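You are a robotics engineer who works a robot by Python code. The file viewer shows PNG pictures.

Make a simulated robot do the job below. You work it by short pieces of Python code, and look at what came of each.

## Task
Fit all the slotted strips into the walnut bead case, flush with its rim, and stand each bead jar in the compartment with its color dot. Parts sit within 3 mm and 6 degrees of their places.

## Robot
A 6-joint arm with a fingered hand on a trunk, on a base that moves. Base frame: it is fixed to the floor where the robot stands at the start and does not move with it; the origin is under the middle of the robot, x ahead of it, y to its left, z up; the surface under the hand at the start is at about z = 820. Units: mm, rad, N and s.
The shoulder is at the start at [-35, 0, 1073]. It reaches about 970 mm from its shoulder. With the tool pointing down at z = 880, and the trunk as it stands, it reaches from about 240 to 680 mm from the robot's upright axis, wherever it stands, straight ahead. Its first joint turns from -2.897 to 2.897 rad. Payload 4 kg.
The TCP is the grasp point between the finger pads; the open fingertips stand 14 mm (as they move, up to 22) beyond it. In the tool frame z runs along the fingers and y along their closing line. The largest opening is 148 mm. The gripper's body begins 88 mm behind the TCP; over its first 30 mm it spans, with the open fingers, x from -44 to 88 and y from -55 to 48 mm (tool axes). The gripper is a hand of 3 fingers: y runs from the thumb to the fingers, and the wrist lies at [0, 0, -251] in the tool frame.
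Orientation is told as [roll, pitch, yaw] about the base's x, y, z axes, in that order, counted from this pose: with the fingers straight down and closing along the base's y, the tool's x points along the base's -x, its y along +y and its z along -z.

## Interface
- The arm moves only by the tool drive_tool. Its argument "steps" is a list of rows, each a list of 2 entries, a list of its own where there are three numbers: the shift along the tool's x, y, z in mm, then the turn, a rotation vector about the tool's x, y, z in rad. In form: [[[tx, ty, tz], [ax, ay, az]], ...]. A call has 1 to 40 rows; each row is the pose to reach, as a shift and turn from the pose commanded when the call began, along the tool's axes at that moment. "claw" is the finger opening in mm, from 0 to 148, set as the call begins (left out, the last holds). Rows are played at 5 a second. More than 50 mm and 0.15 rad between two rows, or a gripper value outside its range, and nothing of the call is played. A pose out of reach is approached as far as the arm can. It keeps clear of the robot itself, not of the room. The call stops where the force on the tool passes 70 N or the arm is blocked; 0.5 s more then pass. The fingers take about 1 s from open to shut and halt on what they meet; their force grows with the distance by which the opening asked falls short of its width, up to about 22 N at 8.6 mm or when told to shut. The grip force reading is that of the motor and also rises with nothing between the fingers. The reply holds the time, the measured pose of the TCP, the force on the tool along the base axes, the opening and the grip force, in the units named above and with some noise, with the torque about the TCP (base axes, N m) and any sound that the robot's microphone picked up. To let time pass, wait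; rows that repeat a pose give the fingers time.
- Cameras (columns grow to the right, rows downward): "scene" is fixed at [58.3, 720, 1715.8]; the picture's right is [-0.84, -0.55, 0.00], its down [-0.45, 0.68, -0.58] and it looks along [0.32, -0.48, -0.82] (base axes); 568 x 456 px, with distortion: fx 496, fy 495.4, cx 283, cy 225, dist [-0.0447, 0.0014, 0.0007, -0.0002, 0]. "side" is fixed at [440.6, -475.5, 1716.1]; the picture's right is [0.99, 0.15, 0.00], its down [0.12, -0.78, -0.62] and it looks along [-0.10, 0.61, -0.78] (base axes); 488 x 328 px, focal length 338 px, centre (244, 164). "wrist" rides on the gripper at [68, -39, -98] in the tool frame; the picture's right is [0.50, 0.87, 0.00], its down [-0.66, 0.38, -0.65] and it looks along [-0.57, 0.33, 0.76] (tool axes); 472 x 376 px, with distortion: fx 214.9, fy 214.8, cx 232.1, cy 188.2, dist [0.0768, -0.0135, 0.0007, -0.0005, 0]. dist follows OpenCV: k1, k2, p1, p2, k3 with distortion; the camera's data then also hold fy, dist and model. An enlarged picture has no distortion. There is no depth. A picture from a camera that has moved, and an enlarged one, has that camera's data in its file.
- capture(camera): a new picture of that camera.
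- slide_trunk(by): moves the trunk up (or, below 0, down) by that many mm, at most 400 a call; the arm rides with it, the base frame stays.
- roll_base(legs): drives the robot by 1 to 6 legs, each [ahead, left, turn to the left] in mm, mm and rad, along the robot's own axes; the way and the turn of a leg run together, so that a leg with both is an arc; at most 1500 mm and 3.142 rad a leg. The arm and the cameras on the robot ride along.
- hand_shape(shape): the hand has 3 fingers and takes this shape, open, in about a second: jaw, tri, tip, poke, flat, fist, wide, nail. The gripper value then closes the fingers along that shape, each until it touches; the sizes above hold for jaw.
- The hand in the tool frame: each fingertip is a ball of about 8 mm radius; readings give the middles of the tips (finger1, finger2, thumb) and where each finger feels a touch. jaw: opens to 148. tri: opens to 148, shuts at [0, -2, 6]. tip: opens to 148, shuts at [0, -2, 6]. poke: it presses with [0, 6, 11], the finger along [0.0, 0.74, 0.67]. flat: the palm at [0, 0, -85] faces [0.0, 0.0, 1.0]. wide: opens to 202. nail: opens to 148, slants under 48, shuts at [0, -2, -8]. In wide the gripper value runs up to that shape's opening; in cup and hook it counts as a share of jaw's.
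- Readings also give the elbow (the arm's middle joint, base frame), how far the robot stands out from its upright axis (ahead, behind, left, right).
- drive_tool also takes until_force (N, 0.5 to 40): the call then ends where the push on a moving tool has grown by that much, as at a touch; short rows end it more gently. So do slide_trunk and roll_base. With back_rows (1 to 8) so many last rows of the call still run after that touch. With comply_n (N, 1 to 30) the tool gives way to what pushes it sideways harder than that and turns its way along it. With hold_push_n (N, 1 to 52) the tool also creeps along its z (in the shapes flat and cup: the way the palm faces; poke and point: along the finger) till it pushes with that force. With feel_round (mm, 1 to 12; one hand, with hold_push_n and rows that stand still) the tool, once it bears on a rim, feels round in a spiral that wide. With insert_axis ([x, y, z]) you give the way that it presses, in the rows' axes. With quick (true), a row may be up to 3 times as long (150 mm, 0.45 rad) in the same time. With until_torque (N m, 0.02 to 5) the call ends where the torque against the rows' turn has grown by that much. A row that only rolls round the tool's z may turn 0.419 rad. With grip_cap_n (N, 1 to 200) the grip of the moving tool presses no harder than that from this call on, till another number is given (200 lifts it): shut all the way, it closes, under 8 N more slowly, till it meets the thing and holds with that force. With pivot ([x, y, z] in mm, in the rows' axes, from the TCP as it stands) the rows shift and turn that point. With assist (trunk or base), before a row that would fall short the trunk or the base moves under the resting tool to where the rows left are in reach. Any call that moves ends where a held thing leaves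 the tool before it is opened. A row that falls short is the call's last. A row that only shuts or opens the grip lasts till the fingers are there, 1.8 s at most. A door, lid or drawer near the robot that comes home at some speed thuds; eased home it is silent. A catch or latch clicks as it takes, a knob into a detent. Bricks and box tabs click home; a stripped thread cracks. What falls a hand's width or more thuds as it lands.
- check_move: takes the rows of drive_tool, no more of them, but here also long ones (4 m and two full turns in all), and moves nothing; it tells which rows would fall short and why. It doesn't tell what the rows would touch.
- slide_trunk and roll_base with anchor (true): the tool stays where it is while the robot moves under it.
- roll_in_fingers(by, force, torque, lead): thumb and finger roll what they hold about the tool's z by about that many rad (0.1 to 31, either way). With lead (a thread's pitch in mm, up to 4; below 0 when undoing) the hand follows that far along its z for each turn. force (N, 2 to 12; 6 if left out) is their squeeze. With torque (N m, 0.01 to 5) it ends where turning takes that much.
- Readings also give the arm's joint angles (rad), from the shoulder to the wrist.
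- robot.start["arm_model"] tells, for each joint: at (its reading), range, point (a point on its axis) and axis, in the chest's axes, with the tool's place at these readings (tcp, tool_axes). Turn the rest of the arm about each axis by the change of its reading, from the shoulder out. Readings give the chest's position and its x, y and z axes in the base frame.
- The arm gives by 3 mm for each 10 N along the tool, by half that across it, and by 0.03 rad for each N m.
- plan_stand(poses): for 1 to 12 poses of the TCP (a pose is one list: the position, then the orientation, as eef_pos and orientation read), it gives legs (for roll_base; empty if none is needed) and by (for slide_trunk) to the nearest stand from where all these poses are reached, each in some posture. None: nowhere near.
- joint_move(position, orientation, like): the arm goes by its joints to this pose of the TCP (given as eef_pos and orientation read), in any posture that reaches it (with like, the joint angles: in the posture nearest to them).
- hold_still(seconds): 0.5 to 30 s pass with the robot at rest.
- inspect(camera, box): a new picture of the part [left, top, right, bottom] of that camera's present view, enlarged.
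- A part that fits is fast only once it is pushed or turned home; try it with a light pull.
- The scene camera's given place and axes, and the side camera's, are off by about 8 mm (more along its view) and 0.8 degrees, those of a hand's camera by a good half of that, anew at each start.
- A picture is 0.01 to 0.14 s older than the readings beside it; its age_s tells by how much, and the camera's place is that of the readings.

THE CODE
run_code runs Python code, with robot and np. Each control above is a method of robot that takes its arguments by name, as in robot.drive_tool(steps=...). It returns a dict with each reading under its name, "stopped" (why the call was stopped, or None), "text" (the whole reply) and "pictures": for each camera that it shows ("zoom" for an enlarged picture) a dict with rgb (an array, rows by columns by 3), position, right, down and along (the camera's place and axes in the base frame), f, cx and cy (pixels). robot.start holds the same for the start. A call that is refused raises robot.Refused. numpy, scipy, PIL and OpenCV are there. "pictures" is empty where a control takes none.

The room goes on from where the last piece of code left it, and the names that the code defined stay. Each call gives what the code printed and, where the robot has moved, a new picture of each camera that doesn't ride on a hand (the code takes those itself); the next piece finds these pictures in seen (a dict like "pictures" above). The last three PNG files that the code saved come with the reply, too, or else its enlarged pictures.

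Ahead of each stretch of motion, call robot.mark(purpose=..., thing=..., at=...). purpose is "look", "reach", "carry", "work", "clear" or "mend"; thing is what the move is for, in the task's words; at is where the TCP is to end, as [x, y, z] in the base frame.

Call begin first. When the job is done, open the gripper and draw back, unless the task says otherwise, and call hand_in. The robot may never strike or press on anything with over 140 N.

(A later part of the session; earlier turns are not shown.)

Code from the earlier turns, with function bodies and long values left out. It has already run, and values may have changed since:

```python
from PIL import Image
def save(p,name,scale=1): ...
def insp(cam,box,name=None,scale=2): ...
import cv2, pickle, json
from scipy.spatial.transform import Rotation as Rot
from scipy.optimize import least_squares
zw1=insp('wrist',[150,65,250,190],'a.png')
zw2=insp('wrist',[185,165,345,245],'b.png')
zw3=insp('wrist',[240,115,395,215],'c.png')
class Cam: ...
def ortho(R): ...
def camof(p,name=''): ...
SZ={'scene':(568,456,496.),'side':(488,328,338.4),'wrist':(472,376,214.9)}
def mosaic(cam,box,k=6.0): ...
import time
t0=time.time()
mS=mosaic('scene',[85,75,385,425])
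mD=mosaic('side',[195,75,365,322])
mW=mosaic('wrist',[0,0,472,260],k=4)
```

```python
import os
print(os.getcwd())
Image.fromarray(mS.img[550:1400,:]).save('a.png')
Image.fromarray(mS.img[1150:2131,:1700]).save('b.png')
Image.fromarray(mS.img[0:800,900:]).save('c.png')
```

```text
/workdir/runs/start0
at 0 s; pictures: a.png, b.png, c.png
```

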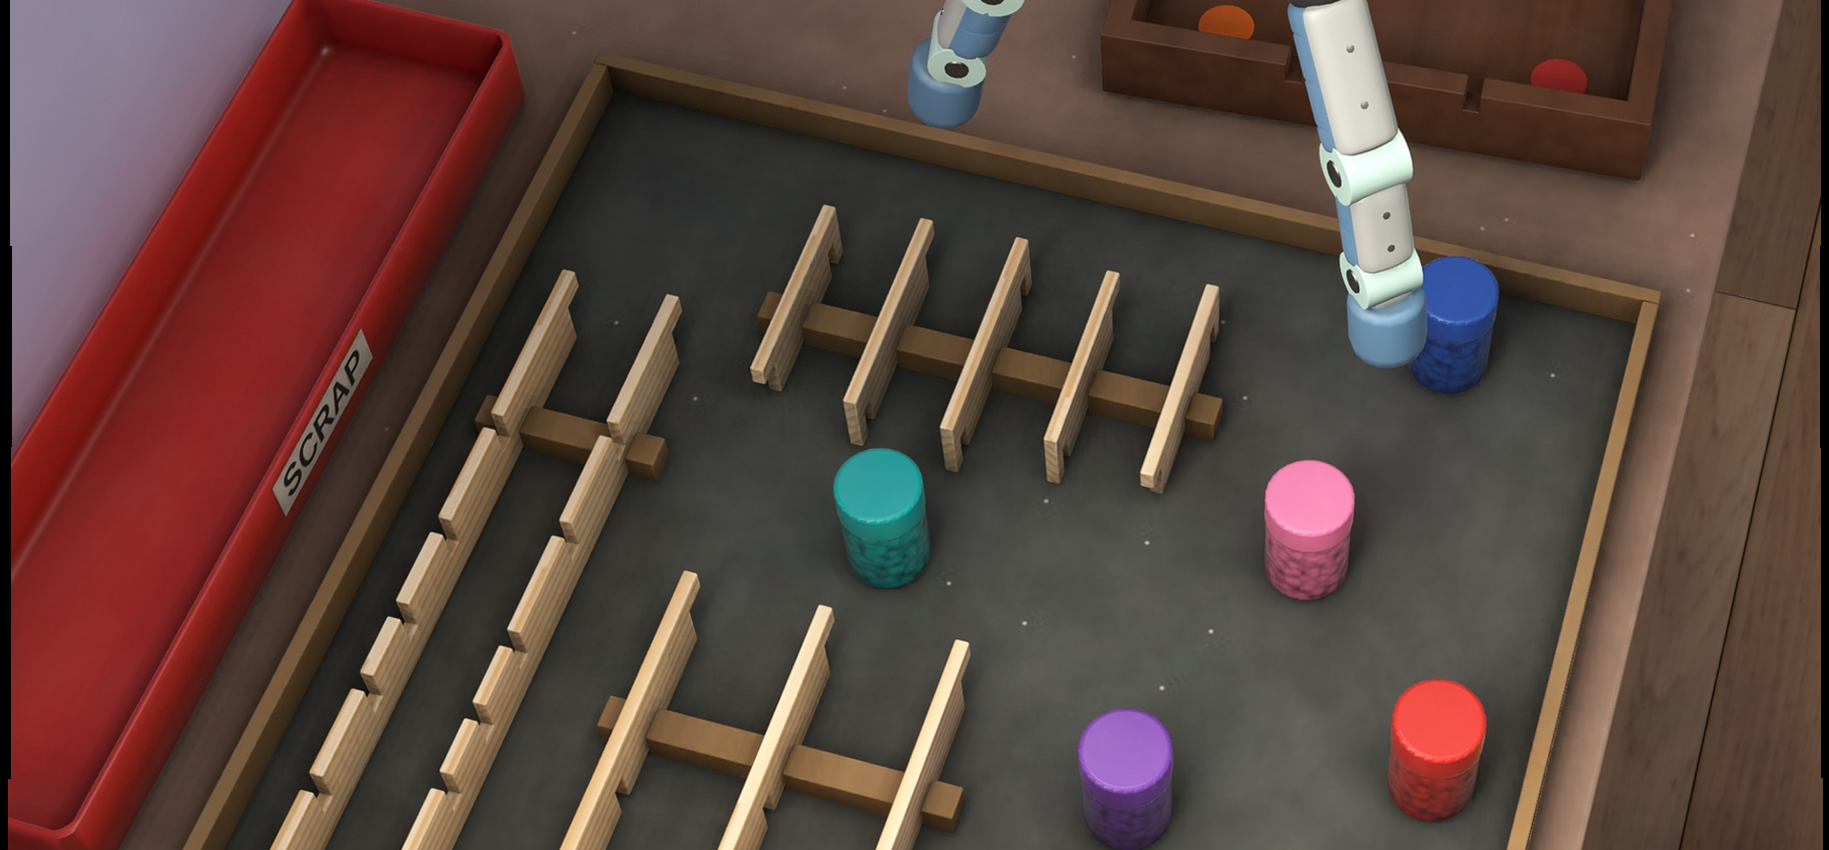

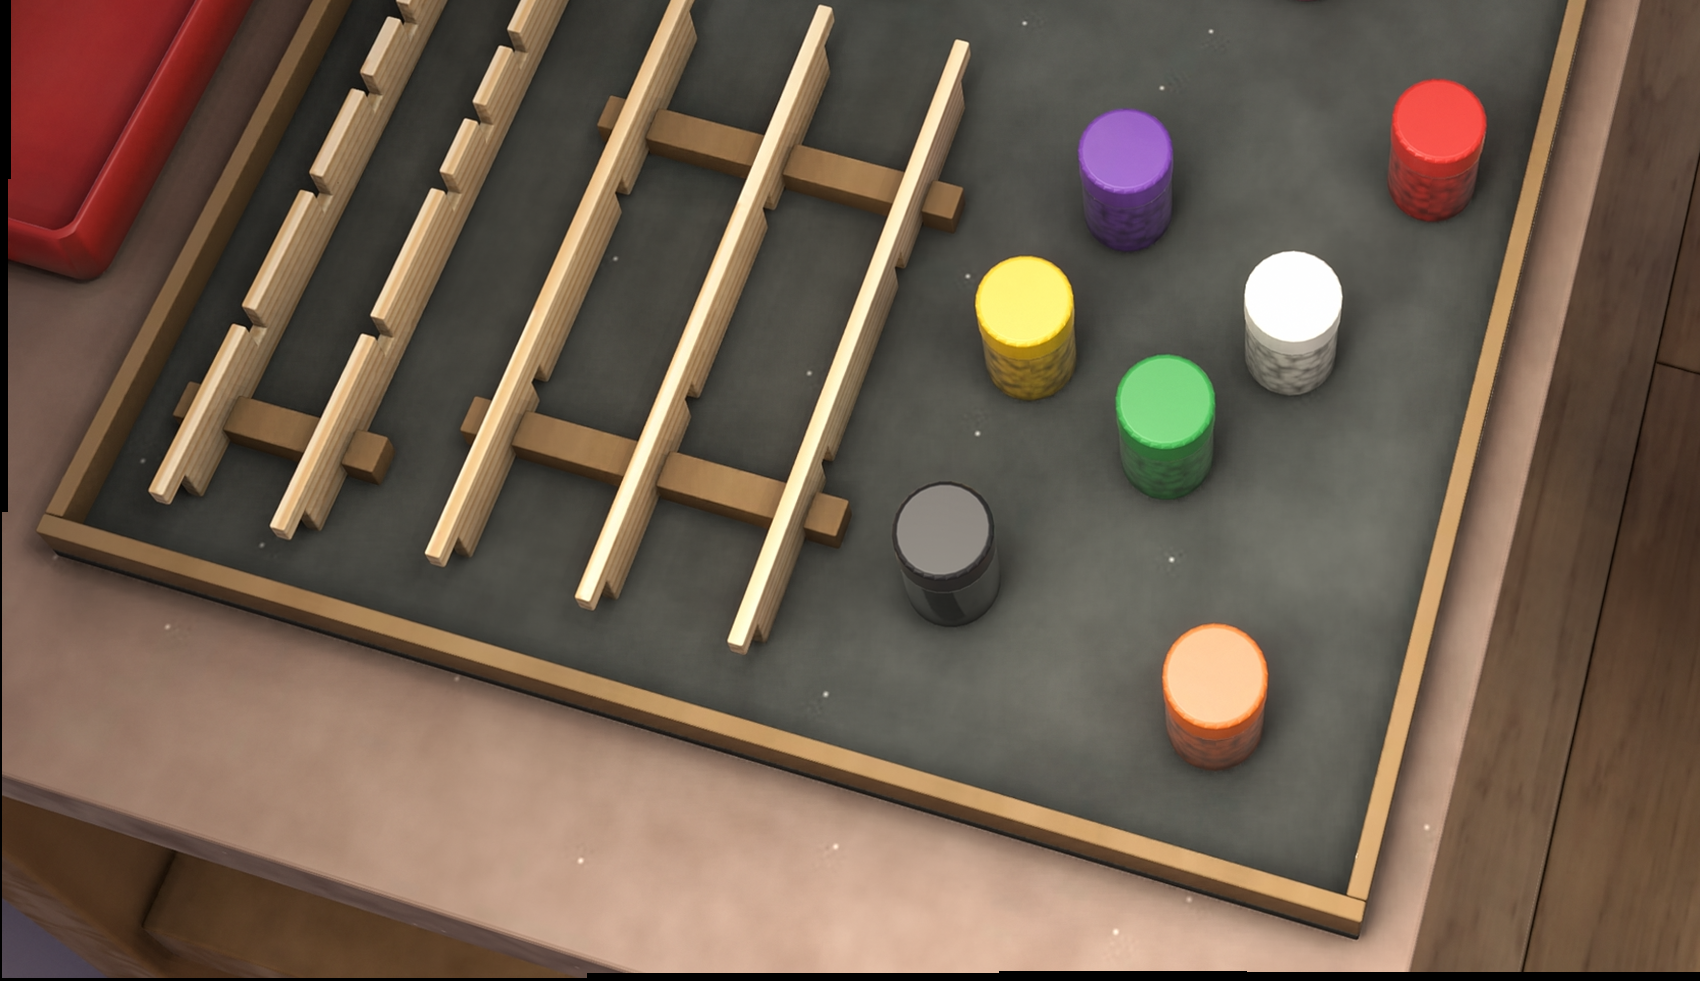

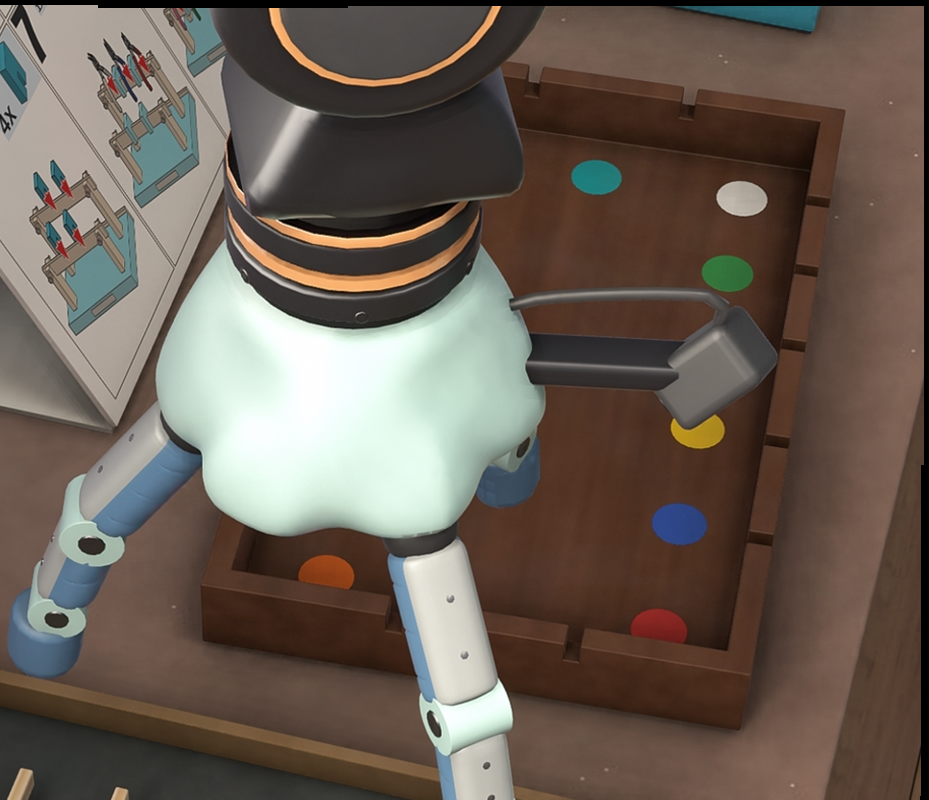

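```python
def gray(c):
    if not hasattr(c,'g'): c.g=cv2.cvtColor(c.img,cv2.COLOR_RGB2GRAY).astype(np.float32)
    return c.g
def speck(c,uv,r=6):
    g=cv2.GaussianBlur(gray(c),(0,0),1.0); u,v=int(uv[0]),int(uv[1])
    w=g[v-r:v+r+1,u-r:u+r+1]; iy,ix=np.unravel_index(w.argmax(),w.shape); u+=ix-r; v+=iy-r
    w=g[v-4:v+5,u-4:u+5]; w=np.clip(w-(np.median(g[v-9:v+10,u-9:u+10])*0.6+0.4*w.max()),0,None)
    yy,xx=np.mgrid[-4:5,-4:5]
    return np.array([u+(w*xx).sum()/w.sum(),v+(w*yy).sum()/w.sum()])
def blob(c,uv,r=60,tol=0.5):
    u,v=int(uv[0]),int(uv[1]); x0,y0=max(0,u-r),max(0,v-r)
    w=cv2.GaussianBlur(c.img[y0:v+r,x0:u+r].astype(np.float32),(0,0),0.7)
    col=np.median(w[v-y0-4:v-y0+5,u-x0-4:u-x0+5].reshape(-1,3),0)
    bg=np.median(np.concatenate([w[0],w[-1],w[:,0],w[:,-1]]),0)
    d=np.linalg.norm(w-col,axis=2)/np.linalg.norm(bg-col)
    n,l=cv2.connectedComponents((d<tol).astype(np.uint8)); m=l==l[v-y0,u-x0]
    yy,xx=np.nonzero(m); return np.array([xx.mean()+x0,yy.mean()+y0])
SP=[((1224,872),(627,295),(386,551)),((1245,948),(710,266),None),((1046,1051),(846,441),None),((1147,1092),(880,351),(392,446)),
((949,1133),(929,508),(502,392)),((1024,1173),(963,447),(440,389)),((1211,1181),(969,282),(340,419)),((1162,1238),(1027,325),(352,383)),
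((968,1426),(1184,467),(382,273)),((1553,925),None,(218,625)),((695,948),(790,683),(698,431)),((616,872),None,(776,453)),((615,1408),(1138,679),None),((809,1523),None,(437,220)),((1171,1710),(1470,280),None)]
cams0=[mS,mW,mD]
obs=[];grp=[]
for s in SP:
    obs.append({i:speck(cams0[i],s[i]) for i in range(3) if s[i]}); grp.append('mat')
DOT={'teal':((1496,177),None,(577,1297)),'white':((1642,198),None,(434,1330)),'green':((1627,273),None,(406,1222)),'blue':((1579,523),None,(331,931)),'pink':(None,(120,298),(589,871))}
for k,s in DOT.items():
    obs.append({i:blob(cams0[i],s[i],r=45) for i in range(3) if s[i]}); grp.append('floor')
def tri(cs,uvs):
    A=np.zeros((3,3));b=np.zeros(3)
    for c,uv in zip(cs,uvs):
        d=c.ray(np.array(uv,float));d/=np.linalg.norm(d);M=np.eye(3)-np.outer(d,d);A+=M;b+=M@c.pos
    return np.linalg.solve(A,b)
for o,g in zip(obs,grp):
    P=tri([cams0[i] for i in o],list(o.values())); print(g,P,[ (cams0[i].proj(P)-o[i]).round(1) for i in o])
```

```text
mat [392.05 197.75 855.1 ] [array([12.6, 16.2]), array([-17.3, -27. ]), array([ 22.5, -11.7])]
mat [367.76 227.56 871.09] [array([-4.7, -2.7]), array([ 1.6, -6.1])]
mat [402.53 295.11 862.14] [array([0.1, 0. ]), array([-0. ,  0.1])]
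mat [374.68 286.23 843.18] [array([-17. ,   7.3]), array([-17.6,  -4.3]), array([-9.6, -4.8])]
mat [423.87 336.01 839.83] [array([-19.7,   8.4]), array([-20.1,   1.3]), array([-14.9,  -4.4])]
mat [392.86 333.62 838.39] [array([-17.1,   8.9]), array([-20.6,  -3.4]), array([-10.7,  -6.9])]
mat [339.06 301.65 838.06] [array([-19.1,   8.3]), array([-21.5,  -7.2]), array([-9.9, -7. ])]
mat [340.7  328.41 838.46] [array([-18.3,   7.1]), array([-20.3,  -5.7]), array([-10.1,  -7. ])]
mat [351.58 417.38 839.22] [array([-7.3,  5.7]), array([-15.1,  -7.8]), array([-2.6, -8.5])]
mat [296.27 140.83 838.03] [array([-15.6,  -4.2]), array([-10.7,   1.6])]
mat [543.14 323.23 835.48] [array([-13. ,  15.9]), array([-19.6,   5.3]), array([-12.3,  -2.7])]
mat [590.88 306.72 839.  ] [array([-9.2, -4.4]), array([-6.2,  2.3])]
mat [442.78 475.09 849.93] [array([4. , 3.5]), array([-1.9,  3. ])]
mat [378.57 468.9  836.1 ] [array([-13.1,  -4.9]), array([-6.8,  2. ])]
mat [244.87 459.38 846.45] [array([-7.5, -2.3]), array([ 3.9, -7.4])]
floor [ 509.04 -185.06  847.05] [array([-12.8,  -4.4]), array([-13.7,   2.8])]
floor [ 450.61 -207.72  846.44] [array([-14.3,  -4. ]), array([-15. ,   2.8])]
floor [ 433.78 -164.34  845.51] [array([-14.5,  -4. ]), array([-14.4,   2.6])]
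floor [381.94 -30.73 842.9 ] [array([-14.9,  -4.1]), array([-12.7,   2.2])]
floor [507.65  34.07 821.75] [array([0.2, 1. ]), array([-0.6,  0.3])]
at 0 s; pictures: none, as the robot has not moved
```

```python
def adj(c,d):
    n=Cam(c.pos+d[:3],c.R@Rot.from_rotvec(d[3:6]).as_matrix().T,c.f,c.cx,c.cy,c.img,c.name); 
    if hasattr(c,'g'): n.g=c.g
    return n
P0=np.array([tri([cams0[i] for i in o],list(o.values())) for o in obs])
def res(x,ret=False):
    cs=[adj(cams0[i],x[6*i:6*i+6]) for i in range(3)]
    zs={'mat':x[18],'floor':x[19]}; P=x[20:].reshape(-1,2); r=[];out=[]
    for o,g,p in zip(obs,grp,P):
        X=np.r_[p,zs[g]]
        e=[cs[i].proj(X)-o[i] for i in o]; r+=[a/0.5 for a in e]; out.append((g,X,e))
    if ret: return cs,out
    sig=np.r_[[5,5,5,.008,.008,.008],[2.5,2.5,2.5,.005,.005,.005],[5,5,5,.008,.008,.008]]
    return np.r_[np.concatenate(r),x[:18]/sig]
x0=np.r_[np.zeros(18),838,845,P0[:,:2].ravel()]
s=least_squares(res,x0,loss='soft_l1',x_scale='jac')
print(s.x[:18].reshape(3,6)*[1,1,1,57.3,57.3,57.3],s.x[18:20])
cs,out=res(s.x,True)
for o in out: print(o)
```

```text
[[ 3.43  2.81 -1.96  0.55  0.19  0.56]
 [-1.39 -0.91  0.09 -0.41 -0.52 -0.29]
 [ 2.22  1.    1.52 -0.01  0.14  0.24]] [828.19 829.43]
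('mat', array([409.24, 198.32, 828.19]), [array([6.78, 5.78]), array([0.01, 0.37]), array([56.54, 24.77])])
('mat', array([384.02, 221.66, 828.19]), [array([-0.24, -0.08]), array([ 0.06, -0.23])])
('mat', array([417.97, 296.69, 828.19]), [array([-0.12,  0.11]), array([-0.13, -0.13])])
('mat', array([378.91, 291.14, 828.19]), [array([-0.02,  0.12]), array([ 0.29, -0.25]), array([3.02, 9.95])])
('mat', array([426.46, 342.53, 828.19]), [array([-0.47,  0.25]), array([-0.21,  0.01]), array([-5.53,  4.66])])
('mat', array([395.58, 340.69, 828.19]), [array([-0.17,  0.02]), array([-0.2 , -0.09]), array([-0.28, -0.18])])
('mat', array([340.95, 307.93, 828.19]), [array([-0.03, -0.21]), array([ 0.04, -0.01]), array([-0.14, -0.27])])
('mat', array([342.57, 335.21, 828.19]), [array([-0.07, -0.17]), array([0.03, 0.03]), array([-0.29, -0.16])])
('mat', array([355.85, 426.83, 828.19]), [array([0.19, 0.03]), array([-0.1 , -0.21]), array([11.39, -2.52])])
('mat', array([297.21, 151.77, 828.19]), [array([ 0.07, -0.33]), array([-0.04, -0.87])])
('mat', array([547.92, 331.13, 828.19]), [array([ 0.36, -0.6 ]), array([2.54, 7.4 ]), array([-0.06, -0.02])])
('mat', array([593.15, 321.36, 828.19]), [array([ 0.08, -0.14]), array([ 0.04, -0.37])])
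('mat', array([454.58, 485.48, 828.19]), [array([0.02, 0.24]), array([-0.4, -0. ])])
('mat', array([377.9 , 481.67, 828.19]), [array([-0.16,  0.04]), array([-0.28,  0.42])])
('mat', array([248.34, 467.88, 828.19]), [array([ 0.11, -0.05]), array([0.06, 0.14])])
('floor', array([ 515.04, -175.55,  829.43]), [array([-0.06,  0.21]), array([-0.  ,  0.14])])
('floor', array([ 455.91, -198.97,  829.43]), [array([ 0.06, -0.1 ]), array([ 0.03, -0.08])])
('floor', array([ 438.46, -155.08,  829.43]), [array([-0.01, -0.08]), array([-0.03, -0.05])])
('floor', array([384.89, -20.37, 829.43]), [array([-0.13,  0.01]), array([-0.15,  0.08])])
('floor', array([505.44,  31.8 , 829.43]), [array([-0.04, -0.05]), array([ 0.08, -0.11])])
at 0 s; pictures: none, as the robot has not moved
```

```python
del obs[0][2]; del obs[0][1]; obs[3].pop(2); obs[4].pop(2); obs[8].pop(2); obs[10].pop(1)
keep=[i for i,o in enumerate(obs) if len(o)>1]; obs=[obs[i] for i in keep]; grp=[grp[i] for i in keep]
P0=np.array([tri([cams0[i] for i in o],list(o.values())) for o in obs])
x0=np.r_[np.zeros(18),828,829,P0[:,:2].ravel()]
s=least_squares(res,x0,loss='soft_l1',x_scale='jac')
print(s.x[:18].reshape(3,6)*[1,1,1,57.3,57.3,57.3],s.x[18:20]); xba=s.x.copy()
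(cS,cW,cD),out=res(s.x,True)
def T(s=None,w=None,d=None):
    l=[(c,u) for c,u in ((cS,s),(cW,w),(cD,d)) if u is not None]
    P=tri([a for a,b in l],[b for a,b in l]); return P,[ (a.proj(P)-b).round(1) for a,b in l]
print('L1',T((568,821),(729,786),(807,418)),T((160,1642),(1279,868),(661,63)))
print('L2',T((671,846),(736,732),(739,428)),T((281,1679),(1315,822),(602,69)))
print('M1',T((690,1123),(962,692),(609,306)),T((435,1706),(1356,759),None))
print('M2',T((824,1156),(990,609),None),T((585,1750),(1412,687),(461,88)))
print('M3',T((961,1191),(1022,515),(452,324)),T((738,1794),(1476,604),(389,95)))
print('S1',T((829,757),(629,649),(697,506)),T((758,923),(789,675),(661,407)))
print('S5',T((1212,836),(621,328),(440,545)),T((1149,1026),(850,376),(411,431)))
print('rim',T((1744,111),None,(369,1411)),T((1651,675),None,(218,754)),T((1102,587),None,(618,679)))
print('tray',T((1660,843),None,(166,661)),T((597,607),None,(924,566)))
print('teal',T((879,1037),(907,605),(539,343)))
def orthoimg(c,z,x0,x1,y0,y1,s=4):
    # image: columns = -y direction (left is +y), rows = -x direction (top is +x)
    ys=y1-np.arange(int((y1-y0)*s))/s; xs=x1-np.arange(int((x1-x0)*s))/s
    X,Y=np.meshgrid(xs,ys,indexing='ij'); uv=c.proj(np.stack([X,Y,np.full_like(X,z)],-1)).astype(np.float32)
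    return cv2.remap(c.img,uv[...,0],uv[...,1],cv2.INTER_CUBIC)
```

```text
[[ 4.61  3.01 -0.44  0.54  0.37  0.66]
 [-1.1  -1.19 -0.29 -0.44 -0.42 -0.21]
 [ 0.64  1.84  1.68 -0.07 -0.01  0.33]] [827.04 829.01]
L1 (array([605.24, 326.91, 854.48]), [array([0.2, 0.6]), array([-0.5, -0.2]), array([ 0.3, -0.4])]) (array([506.63, 628.44, 854.13]), [array([-2.9, -0.4]), array([-1.1,  0.1]), array([-1.7,  0.1])])
L2 (array([567.87, 314.55, 853.75]), [array([0.2, 0.8]), array([-0.9, -1.3]), array([ 1. , -1.3])]) (array([468.61, 616.4 , 853.8 ]), [array([-2.9, -0.8]), array([-0.7, -0. ]), array([-1.5,  0.2])])
M1 (array([489.04, 399.1 , 853.66]), [array([0.9, 0.5]), array([-0.3, -0.9]), array([ 0.9, -0.8])]) (array([423.79, 596.74, 854.79]), [array([-0.5, -0.4]), array([ 0.2, -0.3])])
M2 (array([443.65, 384.3 , 853.92]), [array([1., 1.]), array([-0.6,  0.9])]) (array([378.83, 582.23, 854.09]), [array([-2.2, -0.4]), array([-1.1,  0.1]), array([-1.4, -0.1])])
M3 (array([398.4 , 369.37, 853.58]), [array([0.3, 0.5]), array([-0.6, -1. ]), array([ 0.7, -0.7])]) (array([333.33, 567.26, 854.26]), [array([-2.6, -0.8]), array([-0.5,  0. ]), array([-1.3,  0.1])])
S1 (array([545.76, 251.76, 854.42]), [array([-0.3,  0.1]), array([-0.1,  0.6]), array([-0.6,  0.4])]) (array([522.56, 322.81, 853.07]), [array([-1.8, -0.7]), array([-0.1, -0.2]), array([-1. ,  0.2])])
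S5 (array([410.45, 203.07, 854.02]), [array([-0.2, -0.1]), array([ 0. , -0.6]), array([ 0.2, -0.1])]) (array([384.33, 281.78, 853.6 ]), [array([-2. , -0.6]), array([-0.2, -1.1]), array([-0.6, -0.1])])
rim (array([ 434.03, -243.07,  856.25]), [array([0.7, 0.2]), array([ 0.7, -0.1])]) (array([316.16,  52.4 , 856.1 ]), [array([-1.6, -0.4]), array([-1.2,  0.2])]) (array([510.11, 130.11, 854.99]), [array([-1.1, -0.5]), array([-0.9,  0.2])])
tray (array([278.03, 110.5 , 845.7 ]), [array([-0.1, -0. ]), array([-0.,  0.])]) (array([670.08, 238.39, 843.84]), [array([-0.5, -0.2]), array([-0.4,  0.1])])
teal (array([449.84, 344.81, 871.33]), [array([-1.1, -0.2]), array([-0.5, -1.2]), array([-0. , -0.5])])
at 0 s; pictures: none, as the robot has not moved
```

```python
from PIL import ImageDraw
def planeimg(c,O,U,V,u0,u1,v0,v1,s=4,grid=10,gain=1.0):
    O,U,V=map(lambda a:np.array(a,float),(O,U,V))
    us=u0+np.arange(int((u1-u0)*s))/s; vs=v1-np.arange(int((v1-v0)*s))/s
    VV,UU=np.meshgrid(vs,us,indexing='ij'); uv=c.proj(O+UU[...,None]*U+VV[...,None]*V).astype(np.float32)
    im=cv2.remap(c.img,uv[...,0],uv[...,1],cv2.INTER_CUBIC)
    if gain!=1: im=(255*(im/255.)**(1/gain)).astype(np.uint8)
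    im=Image.fromarray(im); d=ImageDraw.Draw(im)
    if grid:
        for u in np.arange(np.ceil(u0/grid)*grid,u1,grid):
            d.line([((u-u0)*s,0),((u-u0)*s,6)],fill=(0,255,255))
            if (u%(2*grid)==0 or s*grid>45): d.text(((u-u0)*s-6,7),str(int(u)),fill=(0,255,255))
        for v in np.arange(np.ceil(v0/grid)*grid,v1,grid):
            d.line([(0,(v1-v)*s),(6,(v1-v)*s)],fill=(0,255,255)); d.text((8,(v1-v)*s-5),str(int(v)),fill=(0,255,255))
    return np.array(im)
def stack(ims,axis=0):
    if axis==0:
        w=max(i.shape[1] for i in ims); return np.concatenate([np.pad(i,((0,3),(0,w-i.shape[1]),(0,0))) for i in ims],0)
    h=max(i.shape[0] for i in ims); return np.concatenate([np.pad(i,((0,h-i.shape[0]),(0,3),(0,0))) for i in ims],1)
def sv(im,n): Image.fromarray(im).save(n)
a=np.array([434.03,-243.07]);b=np.array([316.16,52.4]);c=np.array([510.11,130.11])
U=(b-a)/np.linalg.norm(b-a); print(np.linalg.norm(b-a),np.linalg.norm(c-b),np.degrees(np.arctan2(U[1],U[0])))
CC=np.r_[(a+c)/2,855.7]; CU=np.r_[U,0]; CV=np.array([-U[1],U[0],0]); print(CC)
sv(planeimg(cD,CC,CU,CV,-175,175,-120,120,s=4.5,gain=1.5),'a.png')
ST0={'L1':([605.24,326.91],[506.63,628.44]),'L2':([567.87,314.55],[468.61,616.4]),'M1':([489.04,399.1],[423.79,596.74]),'M2':([443.65,384.3],[378.83,582.23]),'M3':([398.4,369.37],[333.33,567.26])}
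ims=[]
for k,(p,q) in ST0.items():
    p=np.array(p);q=np.array(q);u=(q-p)/np.linalg.norm(q-p);n=np.array([-u[1],u[0]])
    print(k,np.linalg.norm(q-p),np.degrees(np.arctan2(u[1],u[0])),(p+q)/2)
    ims.append(planeimg(cW,np.r_[(p+q)/2+3*n,854],np.r_[u,0],[0,0,1],-170,170,-35,10,s=5))
sv(stack(ims),'b.png')
```

```text
318.1129638980467 208.9388585208601 111.74823057382174
[472.07 -56.48 855.7 ]
L1 317.24481556047533 108.10940812426271 [555.93 477.68]
L2 317.75142816358823 108.20287256241703 [518.24 465.48]
M1 208.13248689236383 108.2704187993294 [456.42 497.92]
M2 208.27365964038756 108.13307895258951 [411.24 483.26]
M3 208.31360253233584 108.20184950920252 [365.87 468.31]
at 0 s; pictures: a.png, b.png
```

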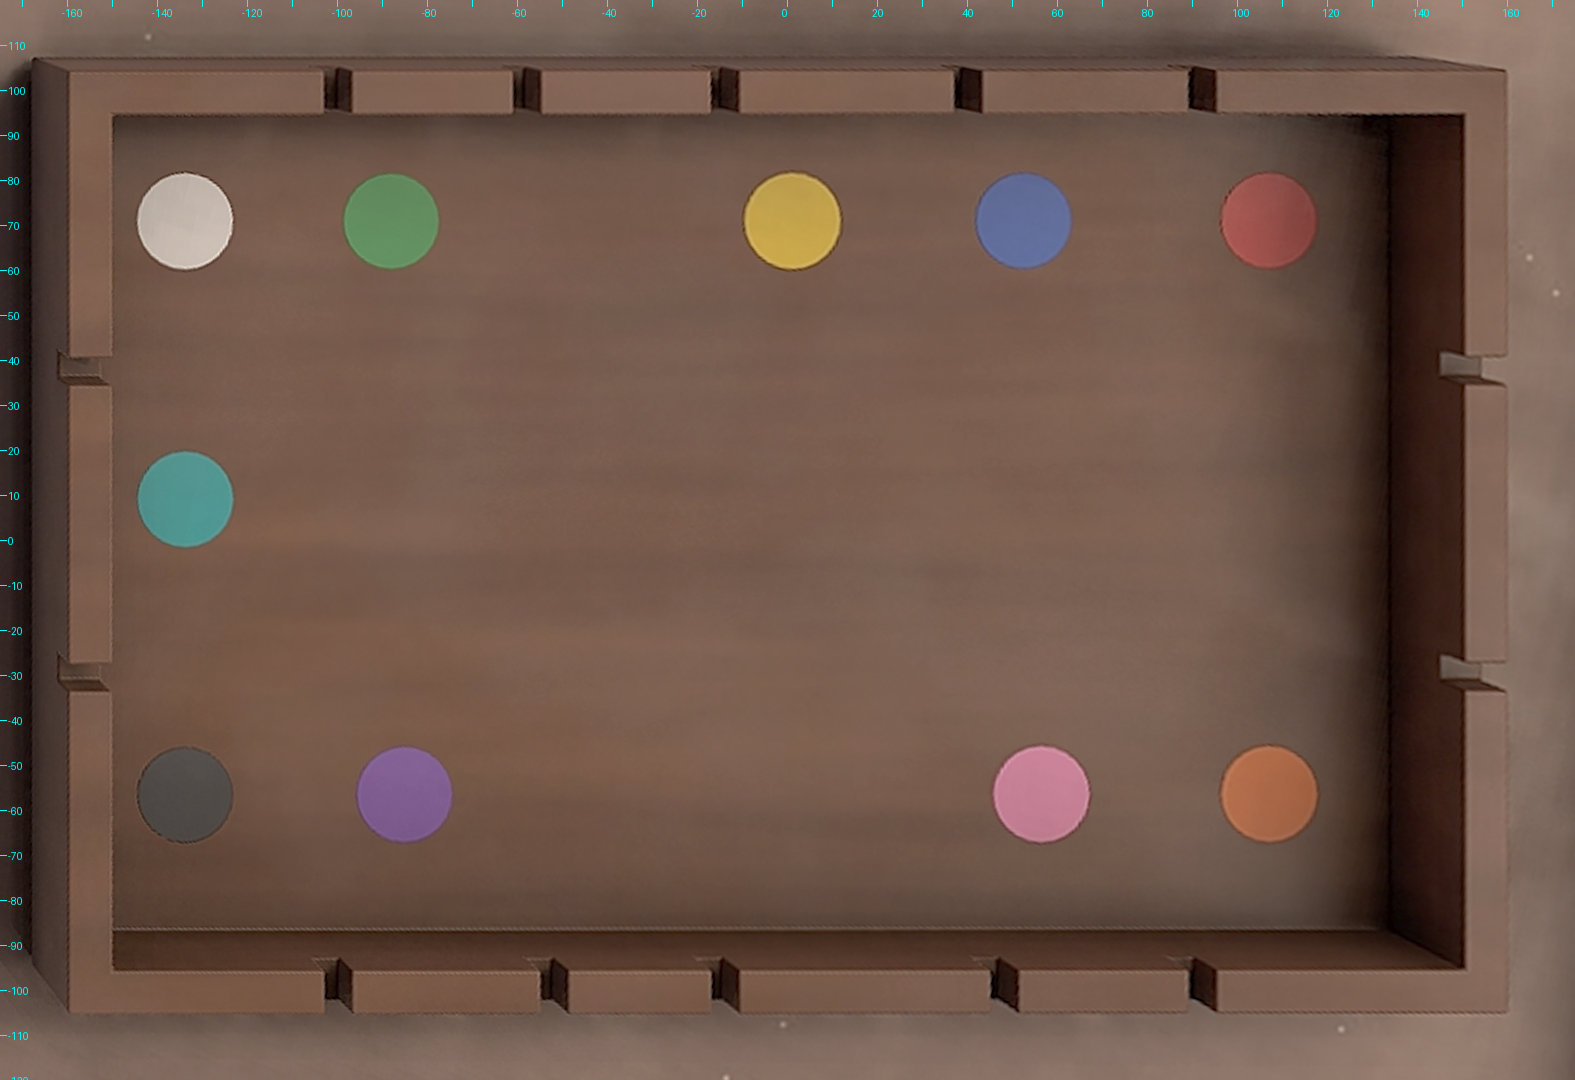

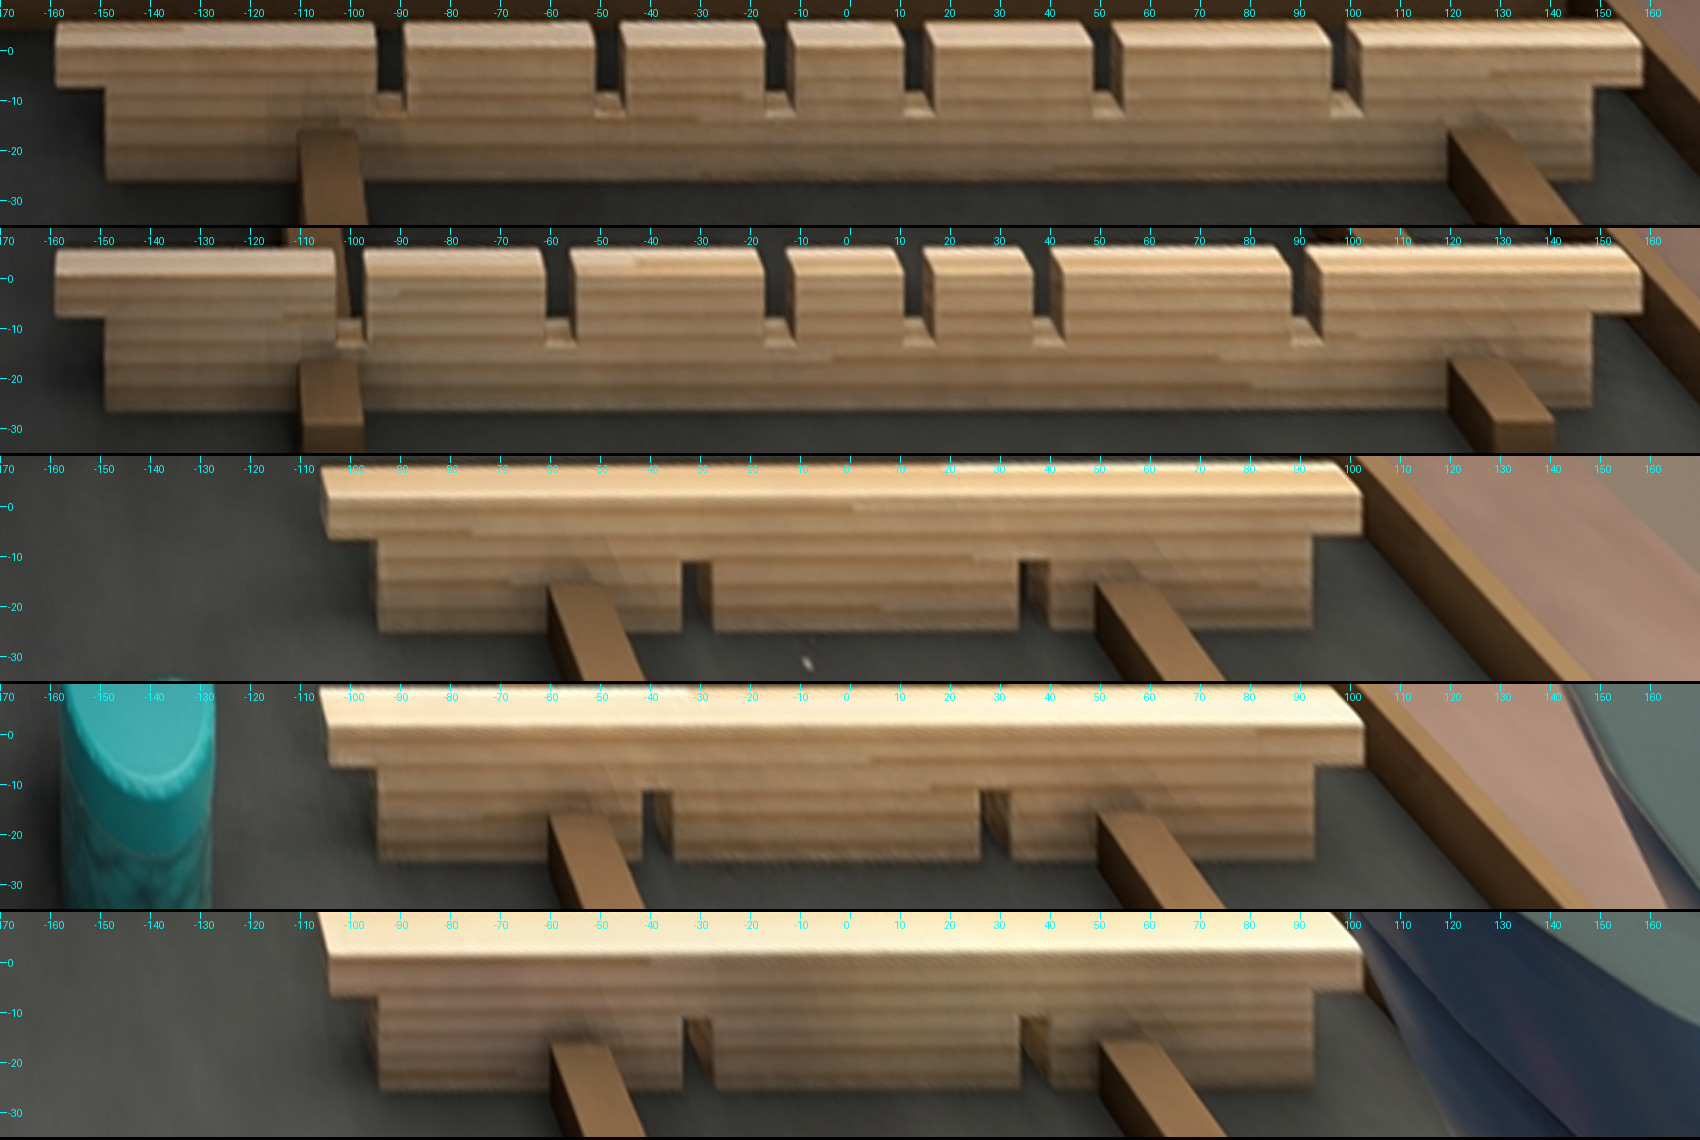

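```python
from scipy.ndimage import map_coordinates
class Model: pass
def strip_model(L,ends,slots,up,t=5.0,H=26.0,sw=6.0,tab=7.7,tl=9.7):
    # u along, v across, w up (top = 0); ends: (tab at -u?, tab at +u?)
    a,b=-L/2,L/2; a2=a+(tl if ends[0] else 0); b2=b-(tl if ends[1] else 0)
    P=[(a,0)]
    if up:
        for s in sorted(slots): P+=[(s-sw/2,0),(s-sw/2,-H/2),(s+sw/2,-H/2),(s+sw/2,0)]
    P+=[(b,0)]
    P+=[(b,-tab),(b2,-tab),(b2,-H)] if ends[1] else [(b,-H)]
    if not up:
        for s in sorted(slots)[::-1]: P+=[(s+sw/2,-H),(s+sw/2,-H/2),(s-sw/2,-H/2),(s-sw/2,-H)]
    P+=[(a2,-H),(a2,-tab),(a,-tab)] if ends[0] else [(a,-H)]
    P=np.array(P); E=[]; n=len(P)
    N=[]
    for i in range(n):
        d=P[(i+1)%n]-P[i]; d/=np.linalg.norm(d); N.append(np.array([-d[1],0,d[0]]))
    for i in range(n):
        p,q=P[i],P[(i+1)%n]
        for sg in(-1,1): E.append((np.array([p[0],sg*t/2,p[1]]),np.array([q[0],sg*t/2,q[1]]),N[i],np.array([0,sg,0.])))
        d0=P[i]-P[i-1]; d1=q-p
        if d0[0]*d1[1]-d0[1]*d1[0]<0: E.append((np.array([p[0],-t/2,p[1]]),np.array([p[0],t/2,p[1]]),N[i-1],N[i]))
    cuts=[a2]+[x for s in sorted(slots) for x in (s-sw/2,s+sw/2)]+[b2]
    B=[[(a2,-t/2,-H if up else -H/2),(b2,t/2,-H/2 if up else 0)]]
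    for i in range(0,len(cuts),2): B.append([(cuts[i],-t/2,-H/2 if up else -H),(cuts[i+1],t/2,0 if up else -H/2)])
    if ends[0]: B.append([(a,-t/2,-tab),(a2,t/2,0)])
    if ends[1]: B.append([(b2,-t/2,-tab),(b,t/2,0)])
    m=Model(); m.E=E; m.B=np.array(B,float); m.kind='strip'; m.L=L; m.slots=slots; m.ends=ends; m.P=P; return m
def case_model(A=159,Bv=104.5,wt=9.3,nw=6.3,nd=8,D=26.5,Ho=33,ne=(-30,38),np_=(-100,-58,-14,40,92),nm=(-100,-52,-14,48,92)):
    E=[];B=[];Z=np.array([0,0,1.])
    def wall(ax,sg,half,out,ns):
        # ax: index of the axis along the wall
        def P(s,o,w):
            p=np.zeros(3);p[ax]=s;p[1-ax]=sg*o;p[2]=w;return p
        no=P(0,1,0);al=P(1,0,0); inn=out-wt
        cuts=[x for s in sorted(ns) for x in(s-nw/2,s+nw/2)]
        for o,h,n in((out,half,no),(inn,half-wt,-no)):
            c=[-h]+cuts+[h]
            for i in range(0,len(c),2): E.append((P(c[i],o,0),P(c[i+1],o,0),Z,n))
            for s in ns:
                for k in(-1,1): E.append((P(s+k*nw/2,o,0),P(s+k*nw/2,o,-nd),-k*al,n))
                E.append((P(s-nw/2,o,-nd),P(s+nw/2,o,-nd),Z,n))
        for s in ns:
            for k in(-1,1): E.append((P(s+k*nw/2,inn,0),P(s+k*nw/2,out,0),Z,-k*al))
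        c=[-half]+cuts+[half]
        for i in range(0,len(c),2):
            p,q=P(c[i],inn,-nd),P(c[i+1],out,0);B.append([np.minimum(p,q),np.maximum(p,q)])
        p,q=P(-half,inn,-Ho),P(half,out,-nd);B.append([np.minimum(p,q),np.maximum(p,q)])
    wall(0,1,A,Bv,np_);wall(0,-1,A,Bv,nm);wall(1,1,Bv,A,ne);wall(1,-1,Bv,A,ne)
    m=Model();m.E=E;m.B=np.array(B);m.kind='case';return m
def pose(x,y,z,yaw,rx=0,ry=0):
    T=np.eye(4);T[:3,:3]=Rot.from_euler('xyz',[rx,ry,yaw]).as_matrix();T[:3,3]=[x,y,z];return T
def ap(T,P): return np.asarray(P)@T[:3,:3].T+T[:3,3]
def inv(T): return np.linalg.inv(T)
def dT(d):
    T=np.eye(4);T[:3,:3]=Rot.from_rotvec(d[3:6]).as_matrix();T[:3,3]=d[:3];return T
def hit(m,T,C,P,eps=0.15):
    Ti=inv(T);c=ap(Ti,C);p=ap(Ti,P);d=p-c;L=np.linalg.norm(d,axis=1);d=d/L[:,None];d[np.abs(d)<1e-9]=1e-9
    lo=(m.B[:,0]+0.02-c)[None]/d[:,None];hi=(m.B[:,1]-0.02-c)[None]/d[:,None]
    t0=np.minimum(lo,hi).max(2);t1=np.maximum(lo,hi).min(2)
    return ((t0<t1)&(t0<L[:,None]-eps)&(t1>0)).any(1)
def samples(m,T,c,occ=(),step=1.5,sil=False,margin=0.9):
    cl=ap(inv(T),c.pos);EI=[];S=[];SIL=[];OUT=[]
    for i,(p,q,n1,n2) in enumerate(m.E):
        mid=(p+q)/2;f1=n1@(cl-mid)>0;f2=n2@(cl-mid)>0
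        if not(f1 or f2):continue
        if sil and f1 and f2: continue
        L=np.linalg.norm(q-p);k=max(2,int((L-2*margin)/step))
        s=np.linspace(margin/L,1-margin/L,k);EI+=[i]*k;S+=list(s);SIL+=[f1!=f2]*k
    EI=np.array(EI);S=np.array(S);SIL=np.array(SIL)
    A=np.array([e[0] for e in m.E])[EI];Bq=np.array([e[1] for e in m.E])[EI];O=np.array([e[2]+e[3] for e in m.E])[EI]
    P=ap(T,A+(Bq-A)*S[:,None]);D=(Bq-A)@T[:3,:3].T;D/=np.linalg.norm(D,axis=1)[:,None]
    ok=((P-c.pos)@c.R[2]>15)&~hit(m,T,c.pos,P)
    for mm,TT in occ:
        if mm is not m: ok&=~hit(mm,TT,c.pos,P)
    uv=c.proj(P);t=c.proj(P+0.1*D)-uv;tl=np.linalg.norm(t,axis=1);t/=tl[:,None];n=np.c_[-t[:,1],t[:,0]]
    o=c.proj(P+0.1*O@T[:3,:3].T)-uv;n*=np.sign((o*n).sum(1)+1e-12)[:,None]
    h,w=c.img.shape[:2];ok&=(uv[:,0]>12)&(uv[:,0]<w-12)&(uv[:,1]>12)&(uv[:,1]<h-12)
    return dict(ei=EI[ok],s=S[ok],uv=uv[ok],n=n[ok],sil=SIL[ok],P=P[ok])
def search(c,sm,rng,kind,thr=None):
    if not hasattr(c,'fi'): c.fi=cv2.GaussianBlur(c.img.astype(np.float32),(0,0),0.8)
    ts=np.arange(-rng-3,rng+3.01,0.5);uv=sm['uv'];n=sm['n'];tg=np.c_[n[:,1],-n[:,0]]
    if len(uv)==0: return dict(ei=np.zeros(0,int),s=np.zeros(0),q=np.zeros((0,2)),n=np.zeros((0,2)),w=np.zeros(0))
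    pr=0
    for o in(-1,0,1):
        Q=(uv[:,None]+ts[None,:,None]*n[:,None]+o*tg[:,None]).astype(np.float32)
        pr=pr+cv2.remap(c.fi,Q[...,0],Q[...,1],cv2.INTER_LINEAR)/3
    g=np.zeros_like(pr);g[:,1:-1]=pr[:,2:]-pr[:,:-2]
    if kind=='strip': sc=-(g[...,0]*0.5+g[...,1]*0.5); thr=thr or 6
    else: sc=np.linalg.norm(g,axis=2)/1.73; thr=thr or 2.5
    sw=sc*np.exp(-0.5*(ts/(rng*0.9))**2); sw[:,:6]=-1;sw[:,-6:]=-1
    k=sw.argmax(1);i=np.arange(len(k))
    for _ in range(2):
        k=np.clip(k+(sc[i,k+1]>sc[i,k])-(sc[i,k-1]>sc[i,k]).astype(int),6,len(ts)-7)
    a,b,cc=sc[i,k-1],sc[i,k],sc[i,k+1]
    ok=(b>thr)&(b>=a)&(b>=cc)
    off=ts[k]+0.5*0.5*(a-cc)/np.minimum(a-2*b+cc,-1e-6)
    ins=pr[i,np.clip(k-5,0,None)];outs=pr[i,np.clip(k+5,None,len(ts)-1)]
    ok&=(outs.sum(1)>6)&(ins.sum(1)>6)
    def handy(p): return (p[:,2]>p[:,0]*1.12+3)|(p[:,1]>p[:,0]*1.08+4)
    if kind=='strip': ok&=(ins[:,0]>ins[:,2]*1.04)&(ins[:,0]>60)&(ins[:,1]>0.6*ins[:,0])
    else: ok&=~handy(ins)&~handy(outs)&(ins[:,0]>ins[:,2]*1.15)&(ins[:,1]<0.8*ins[:,0])
    return dict(ei=sm['ei'][ok],s=sm['s'][ok],q=(uv+off[:,None]*n)[ok],n=n[ok],w=b[ok])
def eres(m,T,c,ob):
    if len(ob['ei'])==0: return np.zeros(0)
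    if not hasattr(m,'A'): m.A=np.array([e[0] for e in m.E]);m.Bq=np.array([e[1] for e in m.E])
    P=m.A[ob['ei']]+(m.Bq-m.A)[ob['ei']]*ob['s'][:,None]
    return ((ob['q']-c.proj(ap(T,P)))*ob['n']).sum(1)
def overlay(c,items,box=None,scale=1,pad=25,gain=1.0,dots=None):
    sms=[samples(m,T,c,occ=items,step=1.0,margin=0.1) for m,T in items]
    al=np.concatenate([s['uv'] for s in sms])
    if box is None: box=[al[:,0].min()-pad,al[:,1].min()-pad,al[:,0].max()+pad,al[:,1].max()+pad]
    box=[int(max(0,box[0])),int(max(0,box[1])),int(min(c.img.shape[1],box[2])),int(min(c.img.shape[0],box[3]))]
    im=c.img[box[1]:box[3],box[0]:box[2]]
    if gain!=1: im=(255*(im/255.)**(1/gain)).astype(np.uint8)
    im=cv2.resize(im,None,fx=scale,fy=scale,interpolation=cv2.INTER_CUBIC)
    for uv,col in [(al,(0,255,255))]+([(dots,(255,0,255))] if dots is not None else []):
        p=np.round((uv-box[:2]+0.5)*scale-0.5).astype(int);k=(p[:,0]>=0)&(p[:,1]>=0)&(p[:,0]<im.shape[1])&(p[:,1]<im.shape[0])
        im[p[k,1],p[k,0]]=col
    return im
S0={'S1':([545.76,251.76],[522.56,322.81]),'S5':([410.45,203.07],[384.33,281.78])}
for k,s_ in {'S2':((925,769),(852,953)),'S3':((1021,788),(947,979)),'S4':((1112,822),(1052,993))}.items(): S0[k]=tuple(cS.onz(np.array(p,float),854)[:2] for p in s_)
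ims=[]
for k in sorted(S0):
    p,q=map(np.array,S0[k]);u=(q-p)/np.linalg.norm(q-p);n=np.array([-u[1],u[0]])
    print(k,np.linalg.norm(q-p),np.degrees(np.arctan2(u[1],u[0])),(p+q)/2)
    ims.append(planeimg(cW,np.r_[(p+q)/2+2.5*n,854],np.r_[u,0],[0,0,1],-55,55,-32,10,s=7))
sv(stack([stack(ims[:3]),stack(ims[3:])],1),'a.png')
```

```text
S1 74.74183901938729 108.0834453830487 [534.16 287.28]
S2 83.08506394510303 109.22667493931289 [499.95 275.52]
S3 85.61134737032239 108.57102458464917 [465.99 264.39]
S4 75.60684417390239 109.08679376720714 [431.23 253.66]
S5 82.9308054947014 108.35848166973479 [397.39 242.42]
at 0 s; pictures: a.png
```

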